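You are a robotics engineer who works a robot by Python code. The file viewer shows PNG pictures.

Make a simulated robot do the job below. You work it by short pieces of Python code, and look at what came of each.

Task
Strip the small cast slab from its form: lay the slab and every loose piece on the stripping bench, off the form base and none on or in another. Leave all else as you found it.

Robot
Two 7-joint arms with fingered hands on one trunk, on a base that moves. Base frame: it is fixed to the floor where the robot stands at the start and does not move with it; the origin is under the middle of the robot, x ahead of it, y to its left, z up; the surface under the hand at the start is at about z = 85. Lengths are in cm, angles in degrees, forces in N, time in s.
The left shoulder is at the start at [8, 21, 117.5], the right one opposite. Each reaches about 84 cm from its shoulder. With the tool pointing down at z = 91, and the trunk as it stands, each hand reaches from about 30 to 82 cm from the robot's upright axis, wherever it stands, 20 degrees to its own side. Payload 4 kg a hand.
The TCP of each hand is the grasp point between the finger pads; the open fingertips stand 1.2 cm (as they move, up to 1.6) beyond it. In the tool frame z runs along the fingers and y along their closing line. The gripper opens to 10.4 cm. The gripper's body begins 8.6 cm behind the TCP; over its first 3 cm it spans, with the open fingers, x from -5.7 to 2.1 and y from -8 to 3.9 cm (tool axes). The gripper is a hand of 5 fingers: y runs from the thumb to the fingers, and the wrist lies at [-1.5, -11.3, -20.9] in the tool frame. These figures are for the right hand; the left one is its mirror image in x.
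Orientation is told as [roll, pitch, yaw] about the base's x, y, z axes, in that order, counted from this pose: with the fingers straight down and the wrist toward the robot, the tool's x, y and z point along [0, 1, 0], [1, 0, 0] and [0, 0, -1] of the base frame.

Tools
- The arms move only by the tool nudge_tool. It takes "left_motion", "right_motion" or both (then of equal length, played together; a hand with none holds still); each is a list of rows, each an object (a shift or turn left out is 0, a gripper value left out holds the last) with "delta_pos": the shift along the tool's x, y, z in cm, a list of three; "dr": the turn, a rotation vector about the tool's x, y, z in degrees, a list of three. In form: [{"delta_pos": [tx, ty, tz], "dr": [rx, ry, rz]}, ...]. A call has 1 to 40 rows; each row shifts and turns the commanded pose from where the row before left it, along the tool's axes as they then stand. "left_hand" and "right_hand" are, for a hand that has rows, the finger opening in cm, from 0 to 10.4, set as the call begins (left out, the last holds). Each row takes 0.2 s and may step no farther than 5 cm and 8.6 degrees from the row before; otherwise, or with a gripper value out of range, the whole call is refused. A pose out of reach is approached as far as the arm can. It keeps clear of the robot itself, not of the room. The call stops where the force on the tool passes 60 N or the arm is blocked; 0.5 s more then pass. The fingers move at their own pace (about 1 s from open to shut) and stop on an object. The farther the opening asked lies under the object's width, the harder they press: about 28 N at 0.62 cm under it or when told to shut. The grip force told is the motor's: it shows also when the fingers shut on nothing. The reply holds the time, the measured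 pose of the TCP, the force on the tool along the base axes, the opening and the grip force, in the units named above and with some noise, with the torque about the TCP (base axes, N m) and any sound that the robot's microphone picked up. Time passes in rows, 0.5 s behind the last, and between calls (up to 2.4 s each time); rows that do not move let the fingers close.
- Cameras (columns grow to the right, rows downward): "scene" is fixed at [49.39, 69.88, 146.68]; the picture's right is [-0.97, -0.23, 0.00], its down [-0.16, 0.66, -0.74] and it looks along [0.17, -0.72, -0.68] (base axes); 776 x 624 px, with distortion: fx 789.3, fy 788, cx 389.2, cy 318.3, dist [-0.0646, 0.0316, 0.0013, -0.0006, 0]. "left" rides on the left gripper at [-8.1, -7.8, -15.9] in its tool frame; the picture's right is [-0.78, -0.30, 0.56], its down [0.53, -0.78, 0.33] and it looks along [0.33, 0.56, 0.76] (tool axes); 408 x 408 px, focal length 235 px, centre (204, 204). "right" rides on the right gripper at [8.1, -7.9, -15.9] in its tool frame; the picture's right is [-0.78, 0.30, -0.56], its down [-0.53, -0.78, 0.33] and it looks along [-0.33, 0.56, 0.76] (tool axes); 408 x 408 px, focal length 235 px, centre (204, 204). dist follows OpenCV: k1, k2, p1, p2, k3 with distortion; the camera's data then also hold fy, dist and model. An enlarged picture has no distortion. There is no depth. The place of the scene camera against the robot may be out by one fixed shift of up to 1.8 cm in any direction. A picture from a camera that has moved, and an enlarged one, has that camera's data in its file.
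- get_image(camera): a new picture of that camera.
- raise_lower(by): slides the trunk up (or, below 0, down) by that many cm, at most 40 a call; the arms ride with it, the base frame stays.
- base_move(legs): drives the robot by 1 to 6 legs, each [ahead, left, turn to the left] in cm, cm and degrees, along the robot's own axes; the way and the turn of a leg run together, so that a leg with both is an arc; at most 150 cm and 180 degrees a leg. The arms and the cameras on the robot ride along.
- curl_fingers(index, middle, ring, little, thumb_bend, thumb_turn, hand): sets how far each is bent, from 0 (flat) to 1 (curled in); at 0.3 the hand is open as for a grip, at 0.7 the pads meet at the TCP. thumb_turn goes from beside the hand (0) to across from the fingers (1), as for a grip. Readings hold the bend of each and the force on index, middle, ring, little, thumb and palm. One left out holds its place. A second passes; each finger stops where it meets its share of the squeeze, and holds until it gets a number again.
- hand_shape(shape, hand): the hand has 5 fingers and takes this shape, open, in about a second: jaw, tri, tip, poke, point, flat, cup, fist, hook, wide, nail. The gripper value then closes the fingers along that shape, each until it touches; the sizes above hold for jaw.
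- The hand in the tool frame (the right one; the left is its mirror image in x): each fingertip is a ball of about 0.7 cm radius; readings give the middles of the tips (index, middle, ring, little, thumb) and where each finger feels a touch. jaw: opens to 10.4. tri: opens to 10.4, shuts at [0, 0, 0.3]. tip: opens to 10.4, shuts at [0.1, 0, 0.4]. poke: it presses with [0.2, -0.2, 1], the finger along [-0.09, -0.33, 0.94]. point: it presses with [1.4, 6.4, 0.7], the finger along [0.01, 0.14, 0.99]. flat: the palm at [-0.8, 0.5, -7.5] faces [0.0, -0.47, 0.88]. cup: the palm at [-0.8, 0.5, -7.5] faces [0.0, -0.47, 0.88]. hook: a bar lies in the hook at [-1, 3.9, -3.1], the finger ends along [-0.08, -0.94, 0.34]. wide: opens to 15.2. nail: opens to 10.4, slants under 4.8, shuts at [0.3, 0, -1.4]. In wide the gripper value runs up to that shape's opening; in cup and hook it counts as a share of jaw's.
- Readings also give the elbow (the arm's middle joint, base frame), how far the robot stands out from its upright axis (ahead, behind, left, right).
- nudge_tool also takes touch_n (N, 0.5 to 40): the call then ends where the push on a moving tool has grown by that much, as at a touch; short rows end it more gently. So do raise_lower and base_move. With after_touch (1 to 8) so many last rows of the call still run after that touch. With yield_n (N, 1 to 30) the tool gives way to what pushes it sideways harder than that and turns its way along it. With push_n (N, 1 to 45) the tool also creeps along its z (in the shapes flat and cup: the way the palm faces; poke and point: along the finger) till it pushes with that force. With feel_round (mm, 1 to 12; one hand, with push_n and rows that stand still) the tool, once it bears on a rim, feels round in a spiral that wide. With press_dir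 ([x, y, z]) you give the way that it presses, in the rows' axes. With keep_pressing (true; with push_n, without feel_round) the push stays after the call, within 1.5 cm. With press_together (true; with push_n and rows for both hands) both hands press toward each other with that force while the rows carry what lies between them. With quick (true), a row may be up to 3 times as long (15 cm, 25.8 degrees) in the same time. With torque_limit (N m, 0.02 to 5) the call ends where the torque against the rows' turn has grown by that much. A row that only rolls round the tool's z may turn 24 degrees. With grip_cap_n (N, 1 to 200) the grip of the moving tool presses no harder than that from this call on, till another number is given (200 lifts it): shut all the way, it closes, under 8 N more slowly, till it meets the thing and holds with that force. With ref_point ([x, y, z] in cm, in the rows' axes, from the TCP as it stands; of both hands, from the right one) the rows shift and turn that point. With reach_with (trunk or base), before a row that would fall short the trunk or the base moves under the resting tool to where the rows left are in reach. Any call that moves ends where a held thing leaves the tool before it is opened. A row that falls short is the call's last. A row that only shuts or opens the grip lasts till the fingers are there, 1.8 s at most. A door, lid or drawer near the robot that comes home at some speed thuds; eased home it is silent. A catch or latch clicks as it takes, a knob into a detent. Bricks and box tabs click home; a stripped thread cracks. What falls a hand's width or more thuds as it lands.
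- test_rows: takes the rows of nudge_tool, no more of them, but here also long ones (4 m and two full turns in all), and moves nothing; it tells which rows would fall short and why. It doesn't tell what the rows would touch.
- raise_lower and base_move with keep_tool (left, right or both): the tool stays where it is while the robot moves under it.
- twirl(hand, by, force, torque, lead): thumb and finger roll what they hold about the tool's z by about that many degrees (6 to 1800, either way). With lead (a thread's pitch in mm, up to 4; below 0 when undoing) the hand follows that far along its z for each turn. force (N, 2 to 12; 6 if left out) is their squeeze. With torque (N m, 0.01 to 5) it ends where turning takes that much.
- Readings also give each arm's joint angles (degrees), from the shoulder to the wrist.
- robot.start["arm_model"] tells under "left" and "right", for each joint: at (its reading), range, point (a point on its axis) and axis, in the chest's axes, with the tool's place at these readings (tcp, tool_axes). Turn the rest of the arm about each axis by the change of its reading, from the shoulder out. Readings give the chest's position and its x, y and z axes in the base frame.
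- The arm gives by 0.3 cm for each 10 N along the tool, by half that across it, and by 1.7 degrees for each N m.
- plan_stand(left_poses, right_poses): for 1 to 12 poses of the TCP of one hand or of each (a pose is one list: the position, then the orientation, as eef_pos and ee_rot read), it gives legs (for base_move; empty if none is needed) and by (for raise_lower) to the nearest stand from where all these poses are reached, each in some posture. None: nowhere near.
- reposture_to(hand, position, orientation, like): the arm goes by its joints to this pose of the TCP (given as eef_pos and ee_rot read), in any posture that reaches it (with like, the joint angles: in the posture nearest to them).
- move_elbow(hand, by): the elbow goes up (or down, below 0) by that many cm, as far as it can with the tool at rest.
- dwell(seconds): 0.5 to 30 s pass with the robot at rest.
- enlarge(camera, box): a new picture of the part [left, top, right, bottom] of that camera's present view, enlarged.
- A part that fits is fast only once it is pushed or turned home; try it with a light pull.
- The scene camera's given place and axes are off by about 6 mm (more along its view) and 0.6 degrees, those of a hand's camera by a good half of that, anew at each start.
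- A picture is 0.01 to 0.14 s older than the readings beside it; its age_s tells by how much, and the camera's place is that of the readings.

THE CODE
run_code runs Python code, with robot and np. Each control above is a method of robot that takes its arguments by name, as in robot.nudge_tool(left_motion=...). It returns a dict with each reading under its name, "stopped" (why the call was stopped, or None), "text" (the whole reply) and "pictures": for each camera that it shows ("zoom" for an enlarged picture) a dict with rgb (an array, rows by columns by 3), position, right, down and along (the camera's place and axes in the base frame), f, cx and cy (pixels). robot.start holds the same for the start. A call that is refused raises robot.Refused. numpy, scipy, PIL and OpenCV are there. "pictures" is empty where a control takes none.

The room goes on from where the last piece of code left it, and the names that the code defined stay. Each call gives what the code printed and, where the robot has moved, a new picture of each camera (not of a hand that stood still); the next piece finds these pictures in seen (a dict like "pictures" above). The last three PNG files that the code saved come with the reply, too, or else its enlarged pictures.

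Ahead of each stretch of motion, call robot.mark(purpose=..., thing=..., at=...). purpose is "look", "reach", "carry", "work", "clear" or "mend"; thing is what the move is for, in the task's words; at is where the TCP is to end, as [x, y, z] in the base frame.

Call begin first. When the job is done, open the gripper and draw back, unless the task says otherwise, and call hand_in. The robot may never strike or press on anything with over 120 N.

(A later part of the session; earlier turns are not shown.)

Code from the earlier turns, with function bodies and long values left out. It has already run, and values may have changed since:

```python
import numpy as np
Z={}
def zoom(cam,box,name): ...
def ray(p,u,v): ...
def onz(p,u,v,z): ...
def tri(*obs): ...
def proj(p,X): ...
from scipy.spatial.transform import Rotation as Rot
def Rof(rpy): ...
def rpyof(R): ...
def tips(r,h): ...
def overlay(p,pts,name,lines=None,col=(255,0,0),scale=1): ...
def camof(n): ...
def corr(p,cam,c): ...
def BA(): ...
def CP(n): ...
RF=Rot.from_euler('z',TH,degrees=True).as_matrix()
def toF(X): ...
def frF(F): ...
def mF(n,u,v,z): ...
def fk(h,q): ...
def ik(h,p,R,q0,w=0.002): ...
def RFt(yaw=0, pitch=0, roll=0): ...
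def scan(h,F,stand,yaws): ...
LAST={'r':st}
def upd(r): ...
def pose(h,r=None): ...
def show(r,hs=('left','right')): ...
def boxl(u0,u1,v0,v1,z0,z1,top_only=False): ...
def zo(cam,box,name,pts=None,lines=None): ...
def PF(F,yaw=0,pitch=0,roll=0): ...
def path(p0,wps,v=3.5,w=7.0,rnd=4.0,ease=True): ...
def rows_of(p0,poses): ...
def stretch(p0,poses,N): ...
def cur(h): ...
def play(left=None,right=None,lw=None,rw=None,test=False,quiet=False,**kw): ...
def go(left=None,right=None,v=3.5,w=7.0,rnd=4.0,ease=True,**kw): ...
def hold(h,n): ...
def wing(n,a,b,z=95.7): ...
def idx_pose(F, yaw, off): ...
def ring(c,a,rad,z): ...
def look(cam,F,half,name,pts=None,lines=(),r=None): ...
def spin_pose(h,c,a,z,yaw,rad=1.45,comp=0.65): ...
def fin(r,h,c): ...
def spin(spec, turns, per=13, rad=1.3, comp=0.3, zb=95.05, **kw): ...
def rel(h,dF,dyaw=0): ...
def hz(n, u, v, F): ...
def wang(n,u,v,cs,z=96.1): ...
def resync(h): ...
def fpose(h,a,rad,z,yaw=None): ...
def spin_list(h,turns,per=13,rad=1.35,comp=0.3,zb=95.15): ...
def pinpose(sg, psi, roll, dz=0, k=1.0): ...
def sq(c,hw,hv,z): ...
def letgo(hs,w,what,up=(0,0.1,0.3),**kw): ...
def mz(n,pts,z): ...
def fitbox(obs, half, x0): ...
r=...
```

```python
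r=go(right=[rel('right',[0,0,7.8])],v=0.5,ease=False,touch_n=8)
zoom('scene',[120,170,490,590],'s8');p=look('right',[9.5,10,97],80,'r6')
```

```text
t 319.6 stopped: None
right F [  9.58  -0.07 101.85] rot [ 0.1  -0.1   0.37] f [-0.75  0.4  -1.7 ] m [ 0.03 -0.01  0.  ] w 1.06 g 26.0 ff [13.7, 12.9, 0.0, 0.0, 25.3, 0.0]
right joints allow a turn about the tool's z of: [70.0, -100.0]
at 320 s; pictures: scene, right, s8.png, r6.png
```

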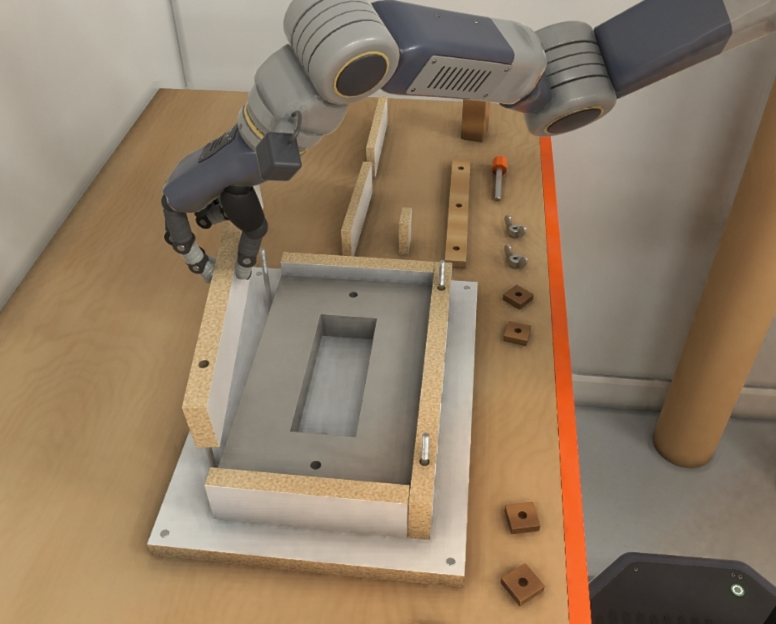

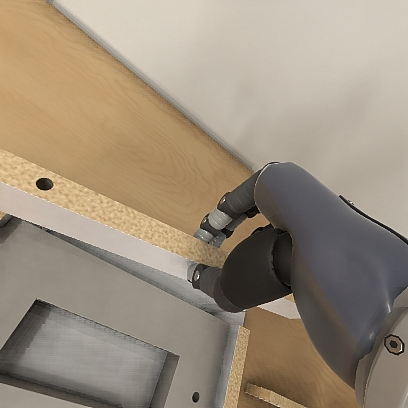

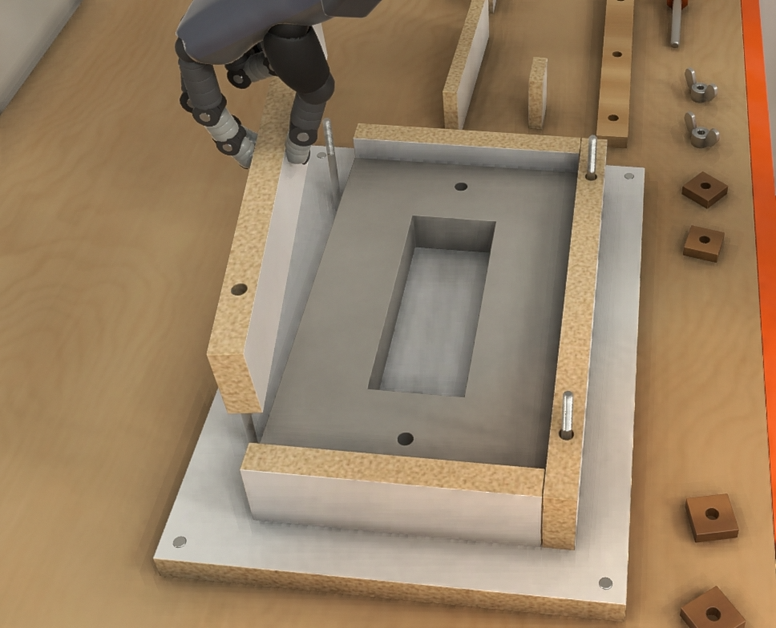

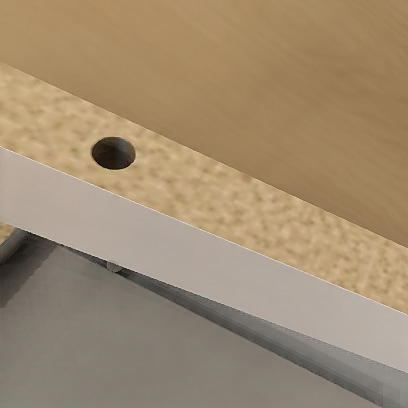

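```python
x,e=fitbox([('s8',(1,1,1),208,353),('s8',(-1,1,1),243,355),('s8',(1,1,-1),227,412),('s8',(-1,1,-1),262,413),('s8',(0,11.5/15.9,1),239,289),('r6',(0,11.5/15.9,1),113,153)],np.array([0.92,15.9,2.5]),[9.5,0,99.8,0,0,0])
print(x,e)
print(toF(tri((CP('s8'),239,289),(CP('r6'),113,153))[0]))
```

```text
[ 9.18 -0.18 99.64 -2.43  1.31  5.33] 2.104567125569929
[  8.2   11.37 101.65]
at 320 s; pictures: none, as the robot has not moved
```

```python
resync('right')
robot.mark(purpose='carry',thing='far side board',at=list(frF([15.3,-40,89.6])))
WR=[PF([11,-2,103.5],0),PF([15.3,-40,101],-5,0,2),PF([15.3,-40,90.9],-5,0,2)]
t=go(right=WR+[PF([15.3,-40,89],-5,0,2)],test=True)
if 'every row' in t['text']:
    r=go(right=WR,rnd=5,v=3.2)
    p=look('scene',[15,-38,88],110,'s6')
```

```text
17 every row is in reach
right fingertips at the last pose, as now bent (base frame): [[87.8, -18.7, 88.6], [88.0, -20.0, 88.6], [86.4, -21.8, 95.5], [86.4, -23.0, 96.0], [85.1, -19.5, 88.8]]
t 324.2 stopped: None
right F [ 15.61 -39.99  90.81] rot [ 1.8   0.   -4.93] f [-0.27 -0.47 -2.6 ] m [ 0.01  0.01 -0.03] w 0.95 g 25.8 ff [12.3, 11.4, 0.0, 0.1, 23.4, 0.1]
right joints allow a turn about the tool's z of: [70.0, -30.0]
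at 324 s; pictures: scene, right, s6.png
```

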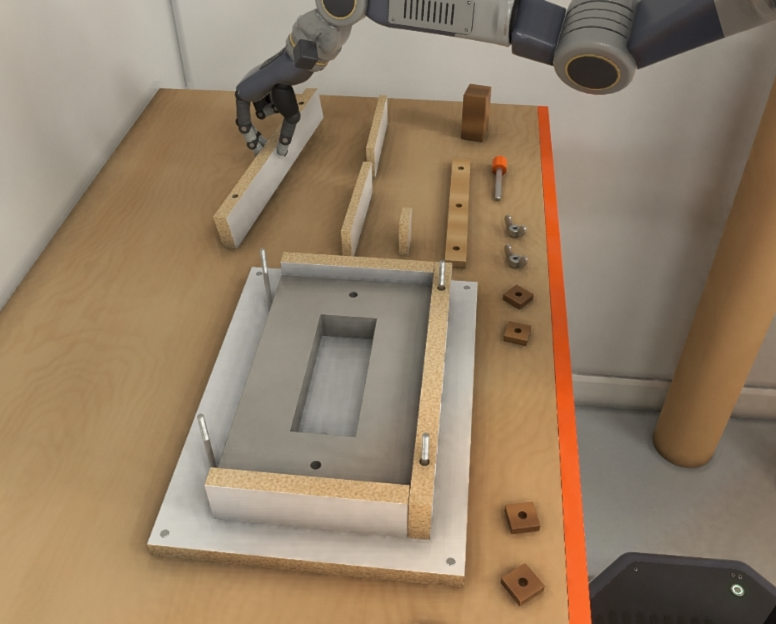

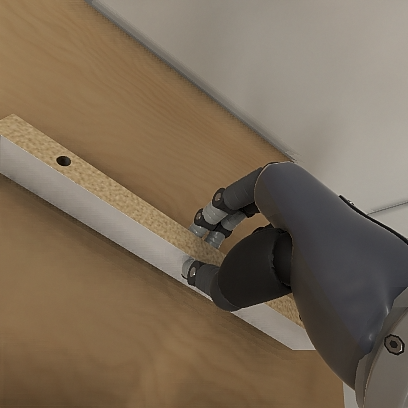

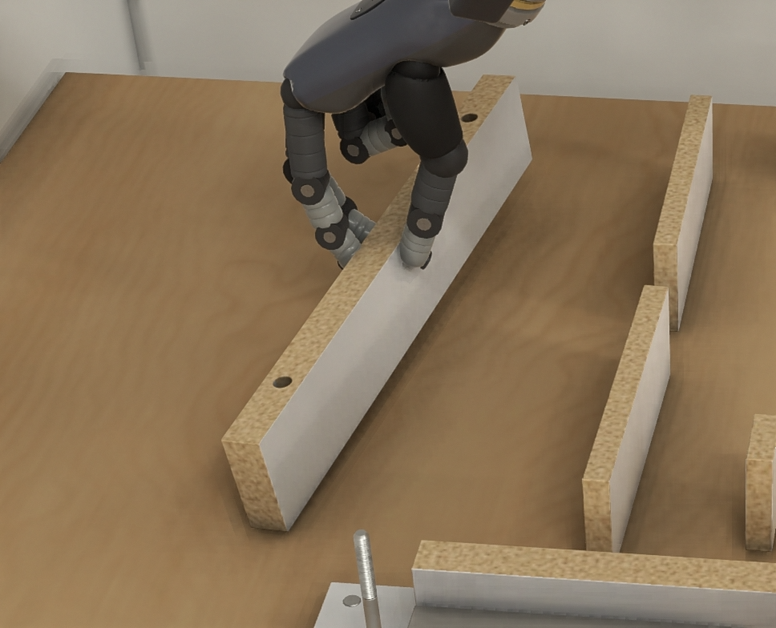

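```python
x,e=fitbox([('s6',(1,1,1),222,441),('s6',(-1,1,1),260,445),('s6',(1,1,-1),249,527),('s6',(-1,1,-1),287,531),('s6',(0,11.5/15.9,1),282,382),('s6',(0,-11.5/15.9,1),470,118),('s6',(-1,-1,1),515,77),('s6',(-1,-1,-1),532,159)],np.array([0.92,15.9,2.5]),[15,-40,88.8,0,0,0])
print(x,e)
```

```text
[ 15.41 -40.39  88.47  -4.32   4.49 -11.31] 1.3118690293691202
at 324 s; pictures: none, as the robot has not moved
```

```python
resync('right')
ps=path(cur('right'),[PF([15.6,-40,90.6],3,-2.5,5.5)],v=0.4,w=2.5,ease=False)
r=play(right=ps,quiet=True)
r=go(right=[PF([15.6,-40,89.1],3,-2.5,5.5)],v=0.4,ease=False,touch_n=4)
p=look('scene',[15,-38,88],110,'s6')
```

```text
t 327.0 stopped: stopped in row 4 (right hand): the force on the tool changed by as much as was asked; the commanded pose now lies on the row's line, as far along as the tool got
right F [ 15.51 -40.02  89.67] rot [ 5.7  -2.6   2.77] f [ 0.76  0.4  -0.6 ] m [ 0.   -0.05  0.02] w 1.05 g 26.1 ff [12.9, 11.0, 0.0, 0.0, 23.6, 0.0]
right joints allow a turn about the tool's z of: [80.0, -20.0] | stopped in row 4 (right hand): the force on the tool changed by as much as was asked; the commanded pose now lies on the row's line, as far along as the tool got
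at 327 s; pictures: scene, right, s6.png
```

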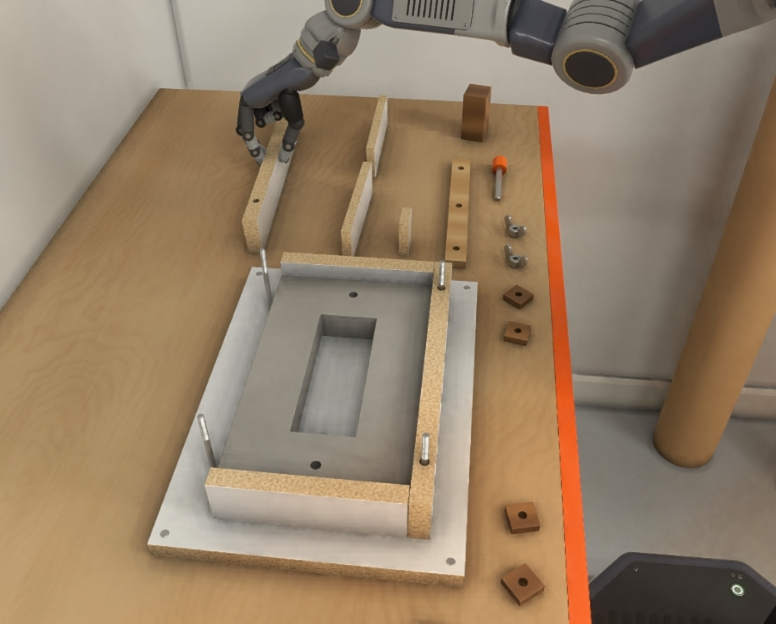

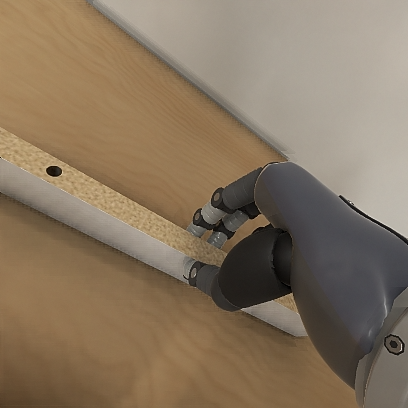

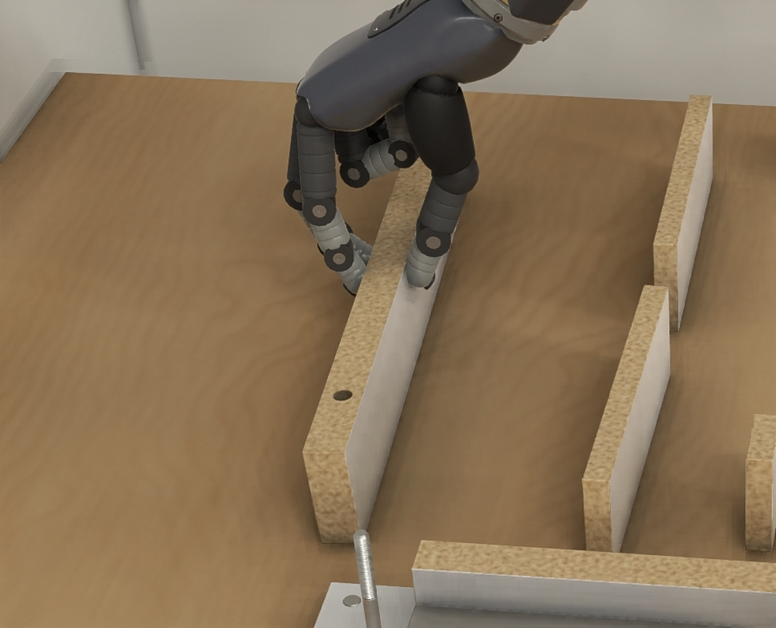

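```python
resync('right')
r=letgo(['right'],4.0,'far side board')
robot.mark(purpose='reach',thing='near side board',at=list(frF([-9.3,0,91.35])))
r=go(right=[PF([15.3,-40,100.5],2,-1,3),PF([-9.3,-2,102],0),PF([-9.3,0,98],0),PF([-9.3,0,93.3],0)],rnd=4,v=4.2)
p=look('scene',[-9.45,0,92],90,'s6',tips(r,'right')[[0,1,4]],sq([-9.45,0],0.92,15.9,91.8))
zoom('scene',[200,70,420,270],'s7');
```

```text
t 333.4 stopped: None
right F [-9.64 -0.14 93.32] rot [-0.1   0.    0.07] f [0.72 0.1  0.3 ] m [0.03 0.01 0.  ] w 3.94 g 0.0 ff [0.1, 0.0, 0.0, 0.0, 0.0, 0.0]
right joints allow a turn about the tool's z of: [40.0, -230.0]
at 333 s; pictures: scene, right, s6.png, s7.png
```

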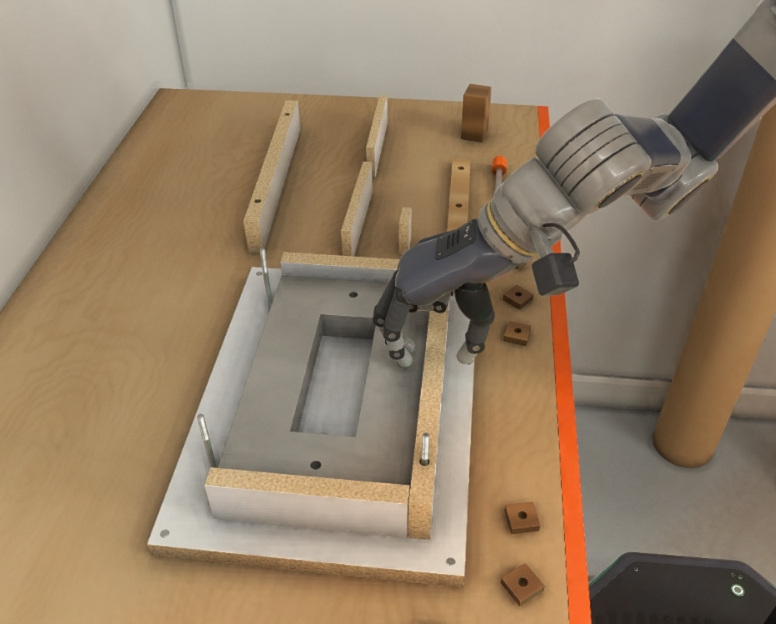

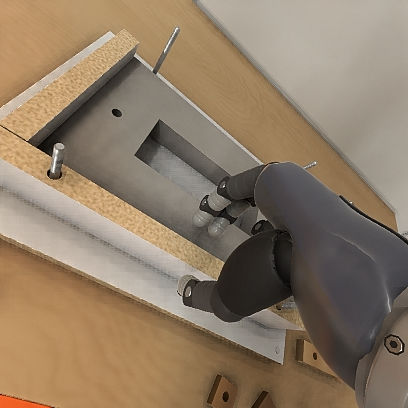

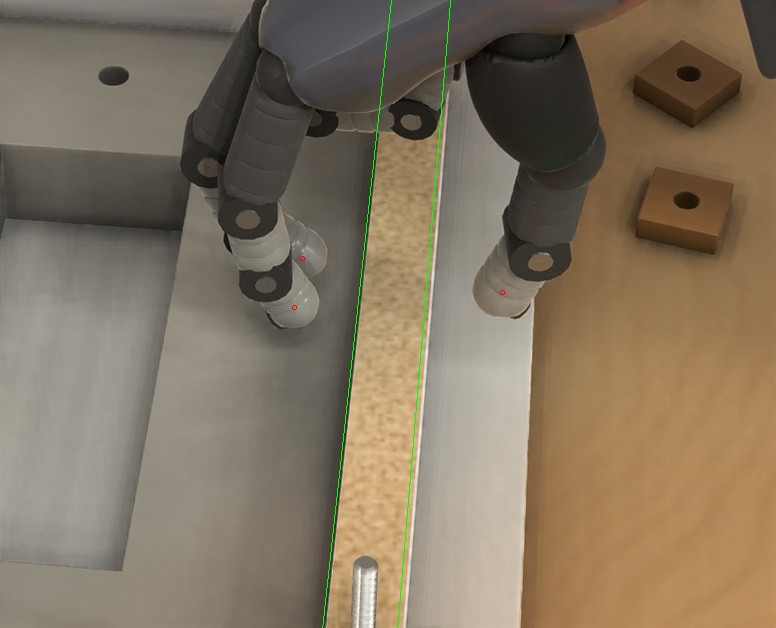

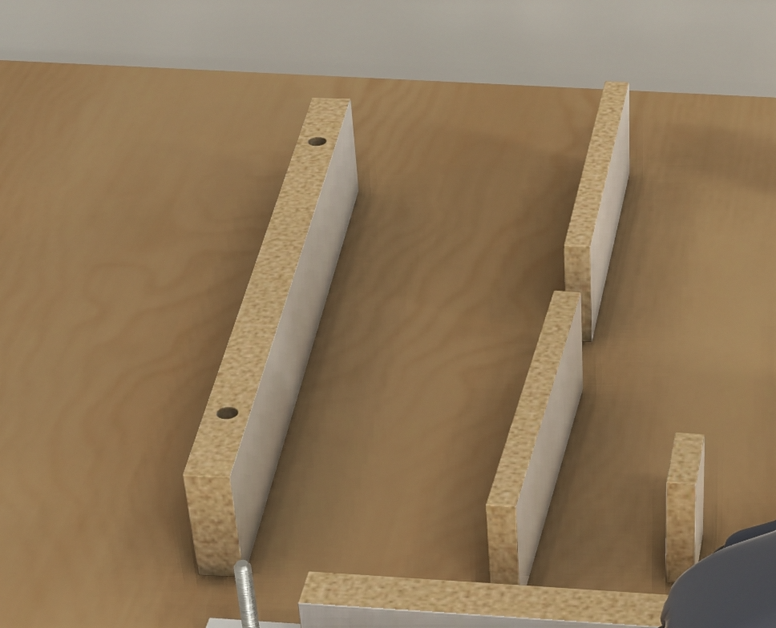

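```python
print(mz('s7',[(231,476),(350,100),(487,503),(554,292),(565,247),(605,83)],90.0))
resync('right')
r=go(right=[PF([-9.35,0,91.4],0)],v=1.0,quiet=True)
r=play(right=hold('right',2),rw=0,grip_cap_n=22)
print(toF(tips(r,'right'))[[0,1,4]])
robot.mark(purpose='work',thing='near side board',at=list(frF([-9.4,0,102])))
r=play(right=[rel('right',[-0.07,0,z]) for z in [0.1,0.3,0.6]+list(np.arange(1.0,10.6,0.5))],touch_n=12)
zoom('scene',[200,170,570,590],'s8');p=look('right',[-9.5,10,100],80,'r6')
```

```text
[[ 13.52 -24.04  90.  ]
 [ 15.01 -55.64  90.  ]
 [  3.16 -23.29  90.  ]
 [  2.65 -38.98  90.  ]
 [  2.67 -42.81  90.  ]
 [  2.76 -58.67  90.  ]]
t 336.3 stopped: None
right F [-9.26 -0.06 91.49] rot [-0.1   0.    0.07] f [ 0.24 -0.44 -0.3 ] m [ 0.03  0.01 -0.01] w 1.26 g 22.2 ff [8.7, 6.7, 0.1, 0.1, 14.8, 0.0]
right joints allow a turn about the tool's z of: [40.0, -230.0]
[[ -8.26   0.88  91.09]
 [ -8.28  -0.91  91.1 ]
 [-11.17  -0.01  91.23]]
t 339.6 stopped: stopped in row 14 (right hand): the force on the tool changed by as much as was asked; the commanded pose now lies on the row's line, as far along as the tool got
right F [-9.39  0.11 96.1 ] rot [-0.1  -0.1  -0.03] f [ 0.23 -0.54 -1.8 ] m [-0.02 -0.05 -0.04] w 0.85 g 21.4 ff [12.3, 9.8, 0.0, 0.0, 21.8, 0.1]
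right joints allow a turn about the tool's z of: [30.0, -230.0] | stopped in row 14 (right hand): the force on the tool changed by as much as was asked; the commanded pose now lies on the row's line, as far along as the tool got
at 340 s; pictures: scene, right, s8.png, r6.png
```

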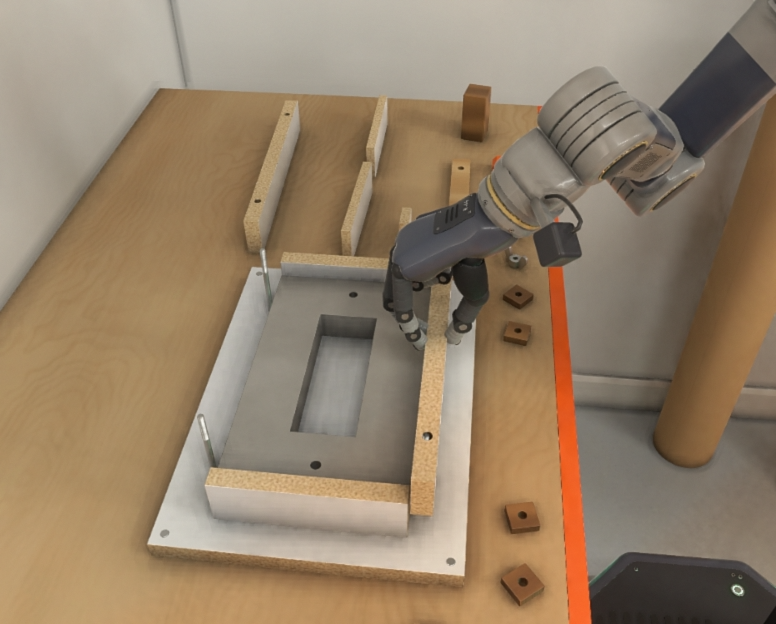

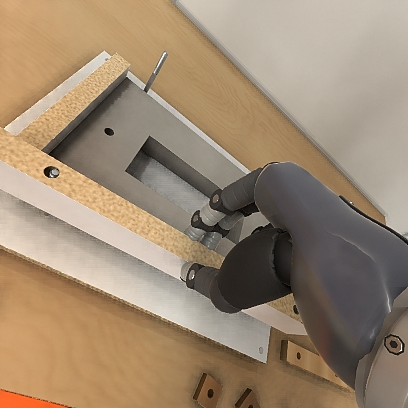

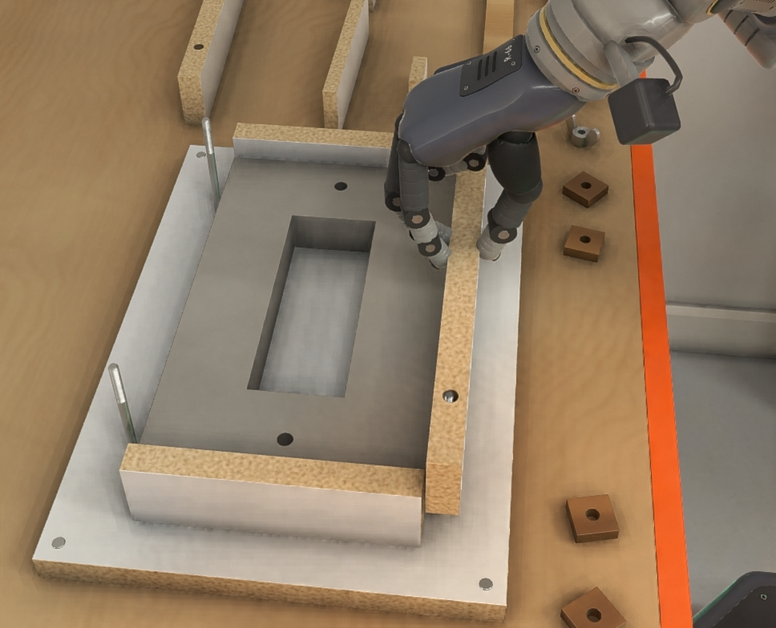

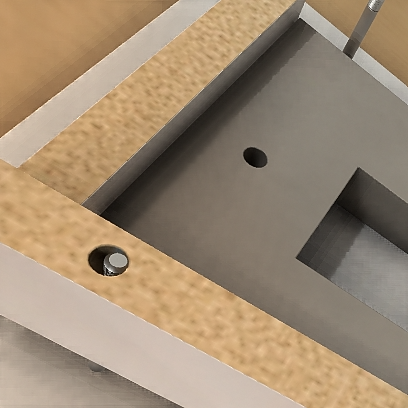

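```python
p=look('right',[-9.5,-11.5,96.5],35,'r7')
x,e=fitbox([('s8',(1,1,1),429,459),('s8',(-1,1,1),463,462),('s8',(1,1,-1),426,512),('s8',(-1,1,-1),459,515),('s8',(0,11.5/15.9,1),450,396),('r6',(0,11.5/15.9,1),108,261)],np.array([0.92,15.9,2.5]),[-9.5,0,94,0,0,0])
print(x,e)
print(toF(tri((CP('s8'),450,396),(CP('r6'),108,261))[0]),toF(tips(LAST['r'],'right'))[[0,1,4]])
```

```text
[-9.21  0.11 93.07 -0.56 -0.86  1.93] 1.1906048388376576
[-9.63 11.65 95.41] [[ -8.4    1.17  95.7 ]
 [ -8.4   -0.44  95.63]
 [-11.28   0.26  95.82]]
at 340 s; pictures: r7.png
```

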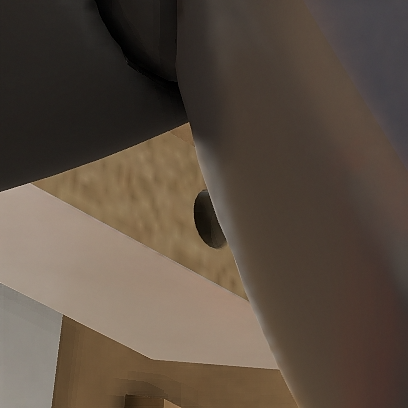

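```python
x,e=fitbox([('s8',(1,1,1),429,459),('s8',(-1,1,1),463,462),('s8',(1,1,-1),426,512),('s8',(-1,1,-1),459,515),('s8',(0,11.5/15.9,1),450,396),('r6',(0,11.5/15.9,1),108,261),('r7',(0,-11.5/15.9,1),213,219),('r7',(-1,-1,-1),152,358)],np.array([0.92,15.9,2.5]),[-9.5,0,94,0,0,0])
print(x,e,hz('r7',213,219,[-9.5,-11.5,0]))
```

```text
[-9.7   0.01 93.64 -3.01 -0.05 -0.01] 2.1692751525797007 96.59240467877257
at 340 s; pictures: none, as the robot has not moved
```

```python
resync('right')
F0=toF(pose('right')[0])
ps=[PF(F0+[0,0,dz],0,0,ro) for dz,ro in [(0,1.5),(0.05,3),(0.2,4),(0.5,4.3)]]+[PF(F0+[0,0,dz],0,0,4.3) for dz in np.arange(0.9,6.5,0.5)]
r=play(right=ps,touch_n=12,grip_cap_n=26)
zoom('scene',[200,170,570,590],'s8');p=look('right',[-9.5,10,100],80,'r6')
```

```text
t 343.2 stopped: None
right F [ -9.34   0.11 102.58] rot [4.4  0.4  0.17] f [ 0.27  0.47 -3.2 ] m [-0.   -0.02  0.  ] w 0.9 g 25.4 ff [14.7, 11.4, 0.0, 0.0, 26.0, 0.1]
right joints allow a turn about the tool's z of: [10.0, -230.0]
at 343 s; pictures: scene, right, s8.png, r6.png
```

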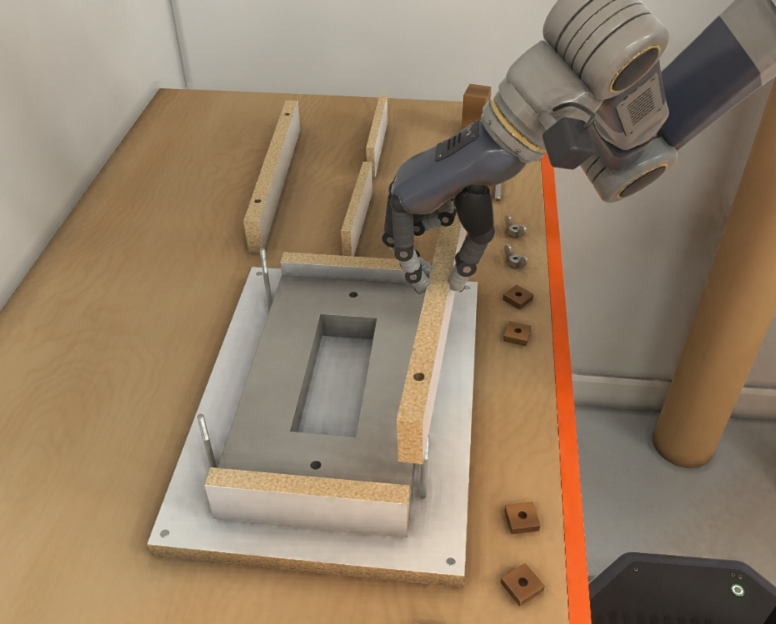

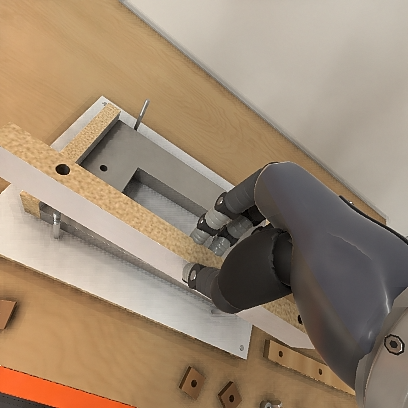

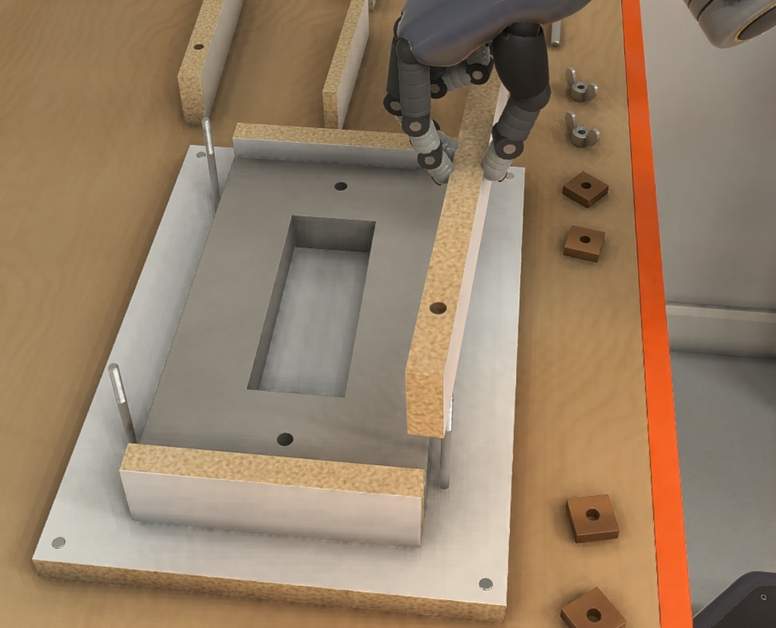

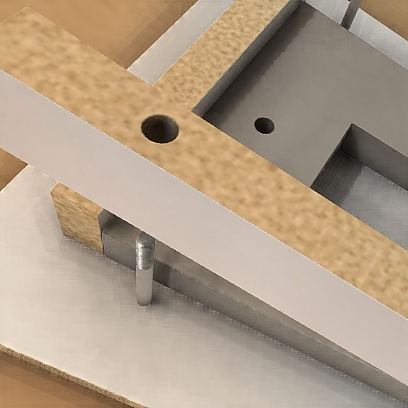

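```python
print(toF(tri((CP('s8'),438,308),(CP('r6'),160,129))[0]))
resync('right')
robot.mark(purpose='carry',thing='near side board',at=list(frF([8.6,-40,89.7])))
r=go(right=[PF([-6,-8,103.8],2,0,4.3),PF([8.6,-40,103],5,0,4.3),PF([8.6,-40,96.5],5,0,4.3)],rnd=5,v=3.0)
p=look('scene',[8.5,-38,92],110,'s6')
```

```text
[ -8.91  11.53 102.22]
t 347.9 stopped: None
right F [  8.71 -40.09  96.34] rot [ 4.2  -0.4   4.67] f [-0.78  0.21 -1.8 ] m [-0.   -0.02  0.02] w 0.81 g 26.4 ff [16.5, 9.9, 0.0, 0.0, 26.5, 0.0]
right joints allow a turn about the tool's z of: [120.0, -50.0]
at 348 s; pictures: scene, right, s6.png
```

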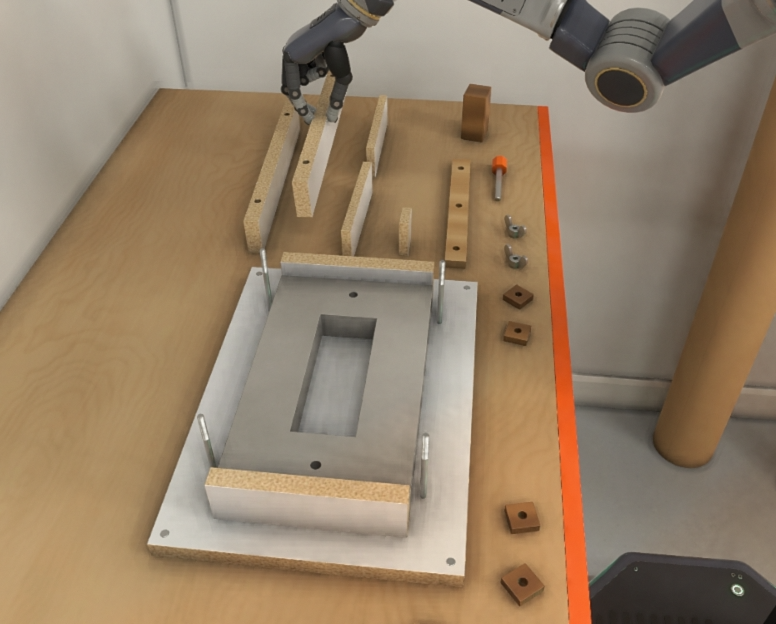

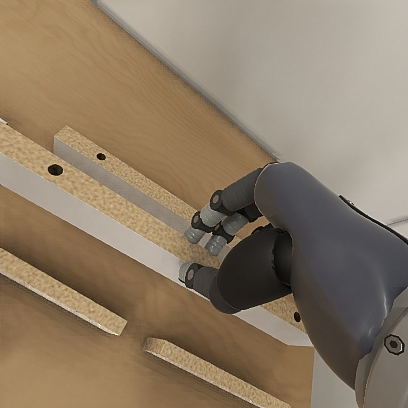

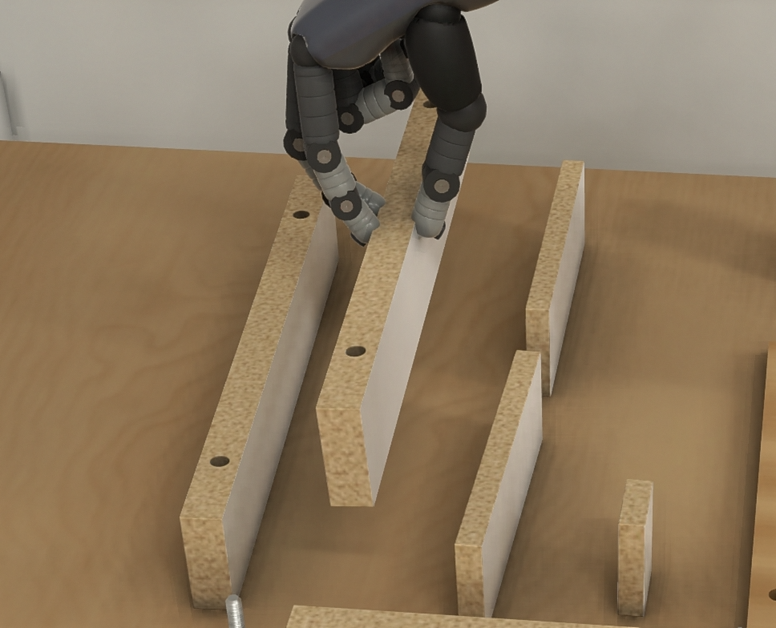

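```python
Z['r8']=seen['right']
x,e=fitbox([('s6',(1,1,1),317,407),('s6',(-1,1,1),361,408),('s6',(1,1,-1),331,505),('s6',(-1,1,-1),374,506),('s6',(0,11.5/15.9,1),356,351),('s6',(0,-11.5/15.9,1),430,103),('r8',(0,11.5/15.9,1),55,170),('r8',(0,-11.5/15.9,1),298,317)],np.array([0.92,15.9,2.5]),[8.5,-40,94,0,0,0])
print(x,e)
if e<6 and abs(x[3])<9 and abs(x[4])<9 and abs(x[5])<8:
    resync('right');p0,R_=pose('right');F0=toF(p0)
    Rc=RF@Rot.from_euler('xyz',x[3:],degrees=True).as_matrix().T@RF.T
    drop=x[2]-2.5-85.0
    tg=lambda dz:(frF([8.5,-40,F0[2]-drop+dz]),Rc@R_)
    r=go(right=[tg(3.5),tg(0.9)],v=1.5,w=2.5,quiet=True)
    resync('right')
    r=go(right=[tg(-0.6)],v=0.4,ease=False,touch_n=4)
    p=look('scene',[8.5,-38,89],110,'s6')
```

```text
[  8.17 -39.9   93.83  -0.93   1.68   1.37] 1.4880235612219508
t 350.9 stopped: stopped in row 4 (right hand): the force on the tool changed by as much as was asked; the commanded pose now lies on the row's line, as far along as the tool got
right F [  8.58 -39.98  90.13] rot [ 4.9  -2.    3.37] f [-0.37  0.96 -0.5 ] m [-0.05  0.01  0.01] w 0.84 g 26.2 ff [13.4, 11.3, 0.0, 0.0, 25.0, 0.0]
right joints allow a turn about the tool's z of: [120.0, -50.0] | stopped in row 4 (right hand): the force on the tool changed by as much as was asked; the commanded pose now lies on the row's line, as far along as the tool got
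at 351 s; pictures: scene, right, s6.png
```

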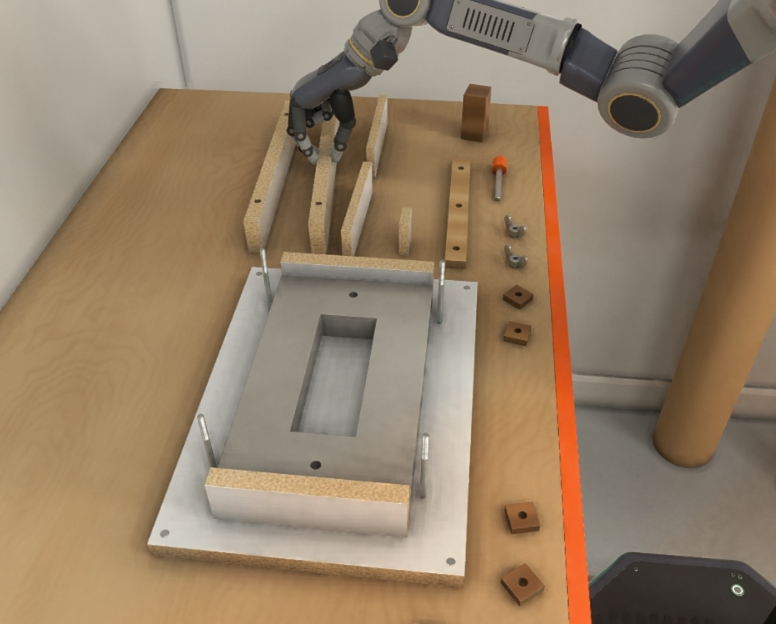

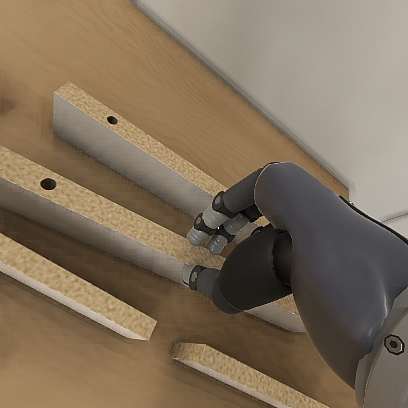

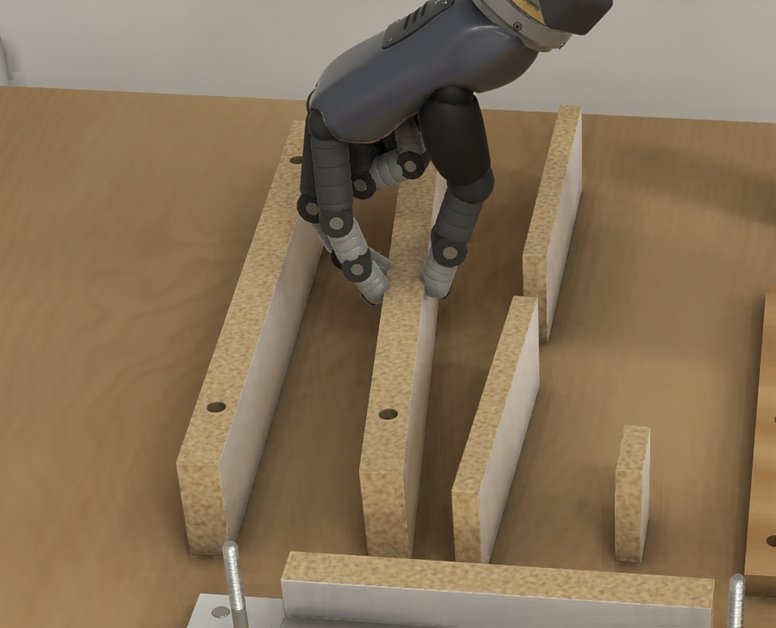

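```python
resync('right');resync('left')
r=letgo(['right'],3.3,'near side board')
robot.mark(purpose='reach',thing='the two end boards',at=list(frF([0,-14.9,91.4])))
WR=[PF([8.5,-39.8,100.5],6,-1,3),PF([0,-16,101.5],85),PF([0,-14.85,98],90),PF([0,-14.85,93.6],90)]
WL=[PF([-11.5,55,101],5),PF([0,16,101.5],-85),PF([0,14.9,98],-90),PF([0,14.9,93.6],-90)]
t=go(right=WR,left=WL,test=True)
if 'every row' in t['text']:
    r=go(right=WR,left=WL,rnd=4,lw=4.0)
    p=look('right',[0,-15,92],70,'r6',tips(r,'right')[[0,1]],sq([0,-14.95],8.5,0.9,91.8))
    p=look('left',[0,15,92],70,'l6',tips(r,'left')[[0,1]],sq([0,15],8.5,0.9,91.8))
    zoom('right',[180,0,408,200],'r7')
```

```text
19 every row is in reach
left fingertips at the last pose, as now bent (base frame): [[63.4, 30.9, 93.3], [65.2, 31.2, 93.3], [66.4, 34.5, 99.3], [67.4, 34.7, 99.9], [63.7, 35.9, 93.4]]
right fingertips at the last pose, as now bent (base frame): [[66.8, 5.9, 93.3], [68.6, 6.1, 93.3], [70.6, 3.3, 99.3], [71.7, 3.4, 99.9], [68.3, 1.3, 93.4]]
t 357.7 stopped: None
left F [-0.03 14.9  93.86] rot [ -0.1   -0.1  -89.93] f [ 0.67 -0.29  0.  ] m [-0.01 -0.02 -0.01] w 3.73 g 0.1 ff [0.0, 0.0, 0.1, 0.0, 0.0, 0.1]
right F [ -0.   -14.79  93.82] rot [ 0.2  -0.4  89.77] f [-0.22  0.63  1.  ] m [ 0.02 -0.   -0.02] w 3.4 g 0.0 ff [0.0, 0.0, 0.0, 0.0, 0.0, 0.1]
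left joints allow a turn about the tool's z of: [100.0, -160.0] | right joints allow a turn about the tool's z of: [160.0, -100.0]
at 358 s; pictures: scene, right, left, r6.png, l6.png, r7.png
```

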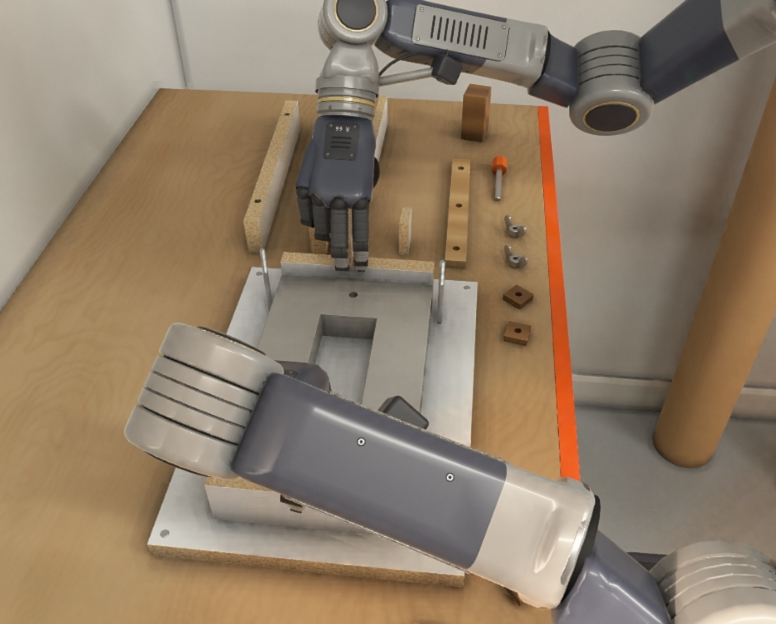

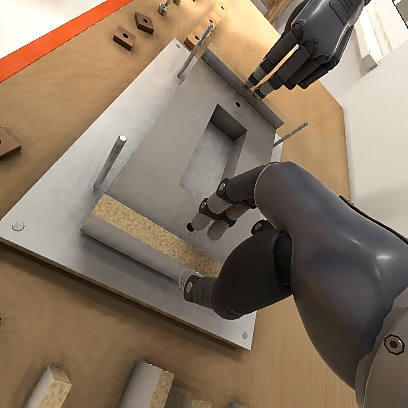

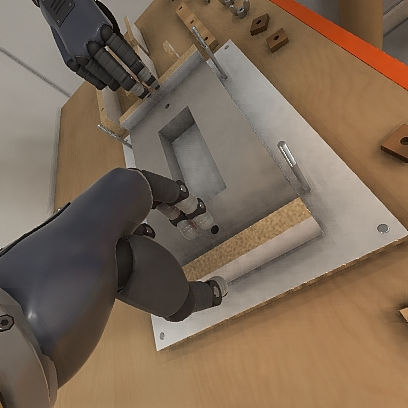

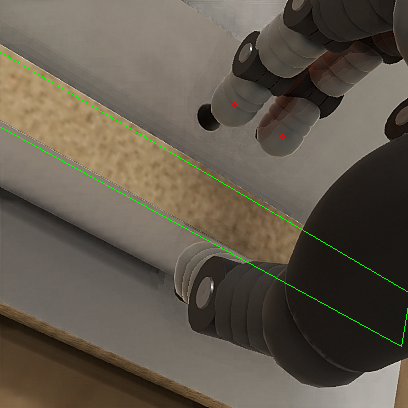

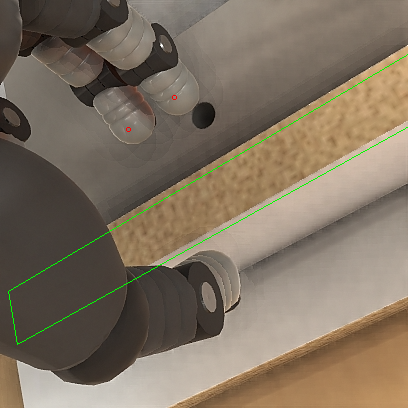

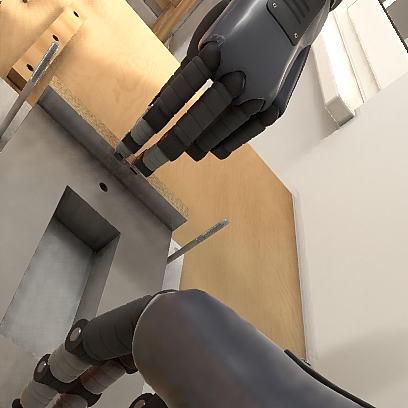

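```python
resync('right');resync('left')
r=go(right=[PF([0,-14.72,91.35],90)],left=[PF([0,14.75,91.35],-90)],v=1.0,rw=3.8,quiet=True)
r=play(right=hold('right',2),left=hold('left',2),rw=0,lw=0,grip_cap_n=22)
print(toF(tips(r,'right'))[[0,1,4]],toF(tips(r,'left'))[[0,1,4]])
robot.mark(purpose='work',thing='the two end boards',at=list(frF([0,-16,93])))
D=[[0.15,0.02],[0.35,0.1],[0.6,0.3],[0.85,0.7],[1.05,1.15],[1.2,1.6]]
r=play(right=[rel('right',[0,-a,b]) for a,b in D],left=[rel('left',[0,a,b]) for a,b in D],touch_n=15)
p=look('right',[-3,-15,91],90,'r6');p=look('left',[-3,15,91],90,'l6')
```

```text
t 361.3 stopped: None
left F [-0.13 14.96 91.37] rot [ -0.1   -0.2  -89.93] f [-1.76  1.15  1.6 ] m [-0.06  0.02  0.01] w 1.26 g 22.8 ff [11.9, 8.7, 0.1, 0.0, 20.0, 0.0]
right F [ -0.1  -14.76  91.25] rot [-0.2   0.   90.37] f [-0.64  2.    2.1 ] m [0.05 0.05 0.01] w 1.17 g 22.3 ff [15.8, 9.9, 0.1, 0.0, 19.8, 0.0]
left joints allow a turn about the tool's z of: [90.0, -170.0] | right joints allow a turn about the tool's z of: [170.0, -90.0]
[[ -0.93 -13.58  90.87]
 [  0.69 -13.5   90.89]
 [ -0.03 -16.28  90.87]] [[-0.93 13.66 91.04]
 [ 0.92 13.63 91.05]
 [ 0.   16.51 91.01]]
t 363.1 stopped: None
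left F [-0.   16.03 92.75] rot [ -0.1   -0.1  -89.93] f [ 0.87  0.49 -0.7 ] m [-0.01  0.    0.02] w 1.23 g 21.4 ff [10.6, 9.2, 0.0, 0.0, 19.8, 0.0]
right F [ -0.12 -16.02  92.78] rot [-0.3   0.1  90.37] f [ 0.21  0.07 -1.5 ] m [ 0.03 -0.03  0.03] w 1.18 g 22.0 ff [10.6, 10.0, 0.0, 0.0, 20.3, 0.0]
left joints allow a turn about the tool's z of: [100.0, -260.0] | right joints allow a turn about the tool's z of: [260.0, -100.0] | heard: pop, pop
at 363 s; pictures: scene, right, left, r6.png, l6.png
```

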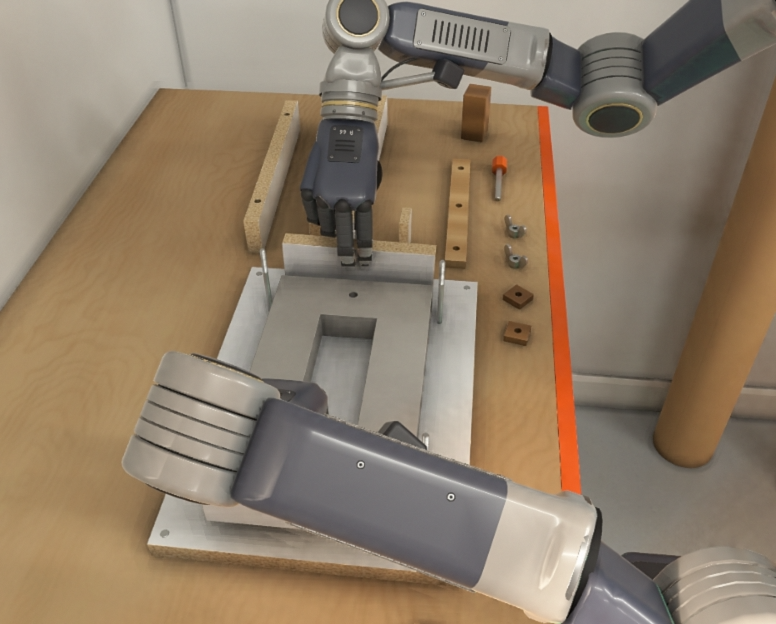

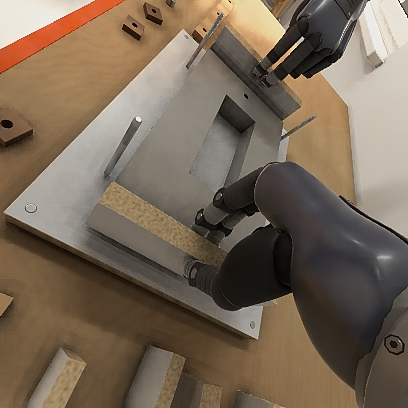

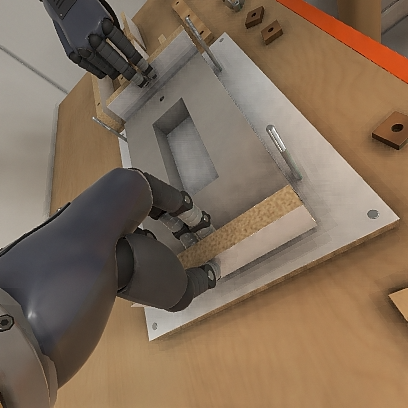

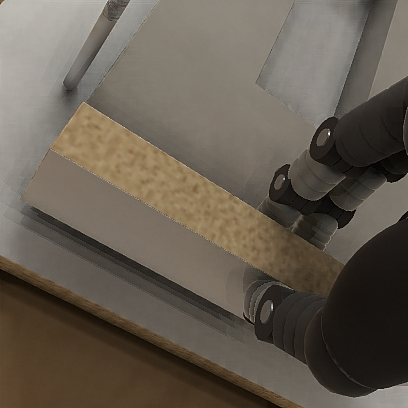

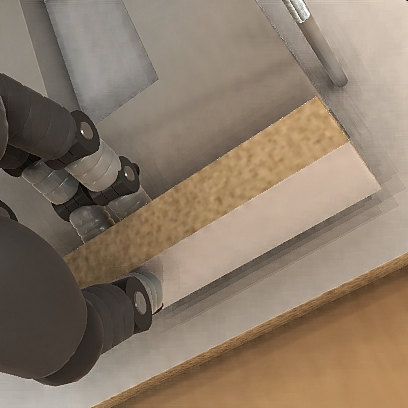

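```python
resync('right');resync('left')
robot.mark(purpose='carry',thing='the two end boards',at=list(frF([-4.2,-47,89.6])))
WR=[PF([-0.1,-17,99.5],90),PF([-1,-24,99.5],80),PF([-4.2,-47,99],3),PF([-4.2,-47,92.3],0)]
WL=[PF([0,17,99],-90),PF([3,23,99],-80),PF([16.5,34,97],-3),PF([16.5,34,92.3],0)]
t=go(right=WR+[PF([-4.2,-47,89],0)],left=WL+[PF([16.5,34,89],0)],test=True)
if 'every row' in t['text']:
    r=go(right=WR,left=WL,rnd=3,v=3.0,w=6)
    p=look('scene',[-4.2,-45,90],75,'s6');p=look('left',[16.5,30,90],80,'l6')
```

```text
19 every row is in reach
left fingertips at the last pose, as now bent (base frame): [[79.3, 53.9, 88.8], [79.1, 55.7, 88.8], [77.1, 56.9, 95.7], [76.9, 58.1, 96.2], [76.4, 54.3, 88.9]]
right fingertips at the last pose, as now bent (base frame): [[69.3, -27.7, 88.7], [69.6, -29.3, 88.7], [68.0, -31.2, 95.6], [68.1, -32.4, 96.1], [66.6, -28.9, 88.8]]
t 367.8 stopped: None
left F [16.44 34.02 92.48] rot [ 0.3  -0.4  -0.23] f [ 0.68 -0.19 -0.9 ] m [ 0.02 -0.01 -0.02] w 1.2 g 22.3 ff [10.9, 9.7, 0.0, 0.0, 20.7, 0.1]
right F [ -4.35 -46.84  92.42] rot [-0.4   0.2   0.07] f [ 0.25 -1.14 -1.  ] m [ 0.01 -0.03  0.  ] w 1.17 g 21.7 ff [10.5, 9.8, 0.0, 0.0, 20.4, 0.1]
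left joints allow a turn about the tool's z of: [30.0, -70.0] | right joints allow a turn about the tool's z of: [180.0, -100.0]
at 368 s; pictures: scene, right, left, s6.png, l6.png
```

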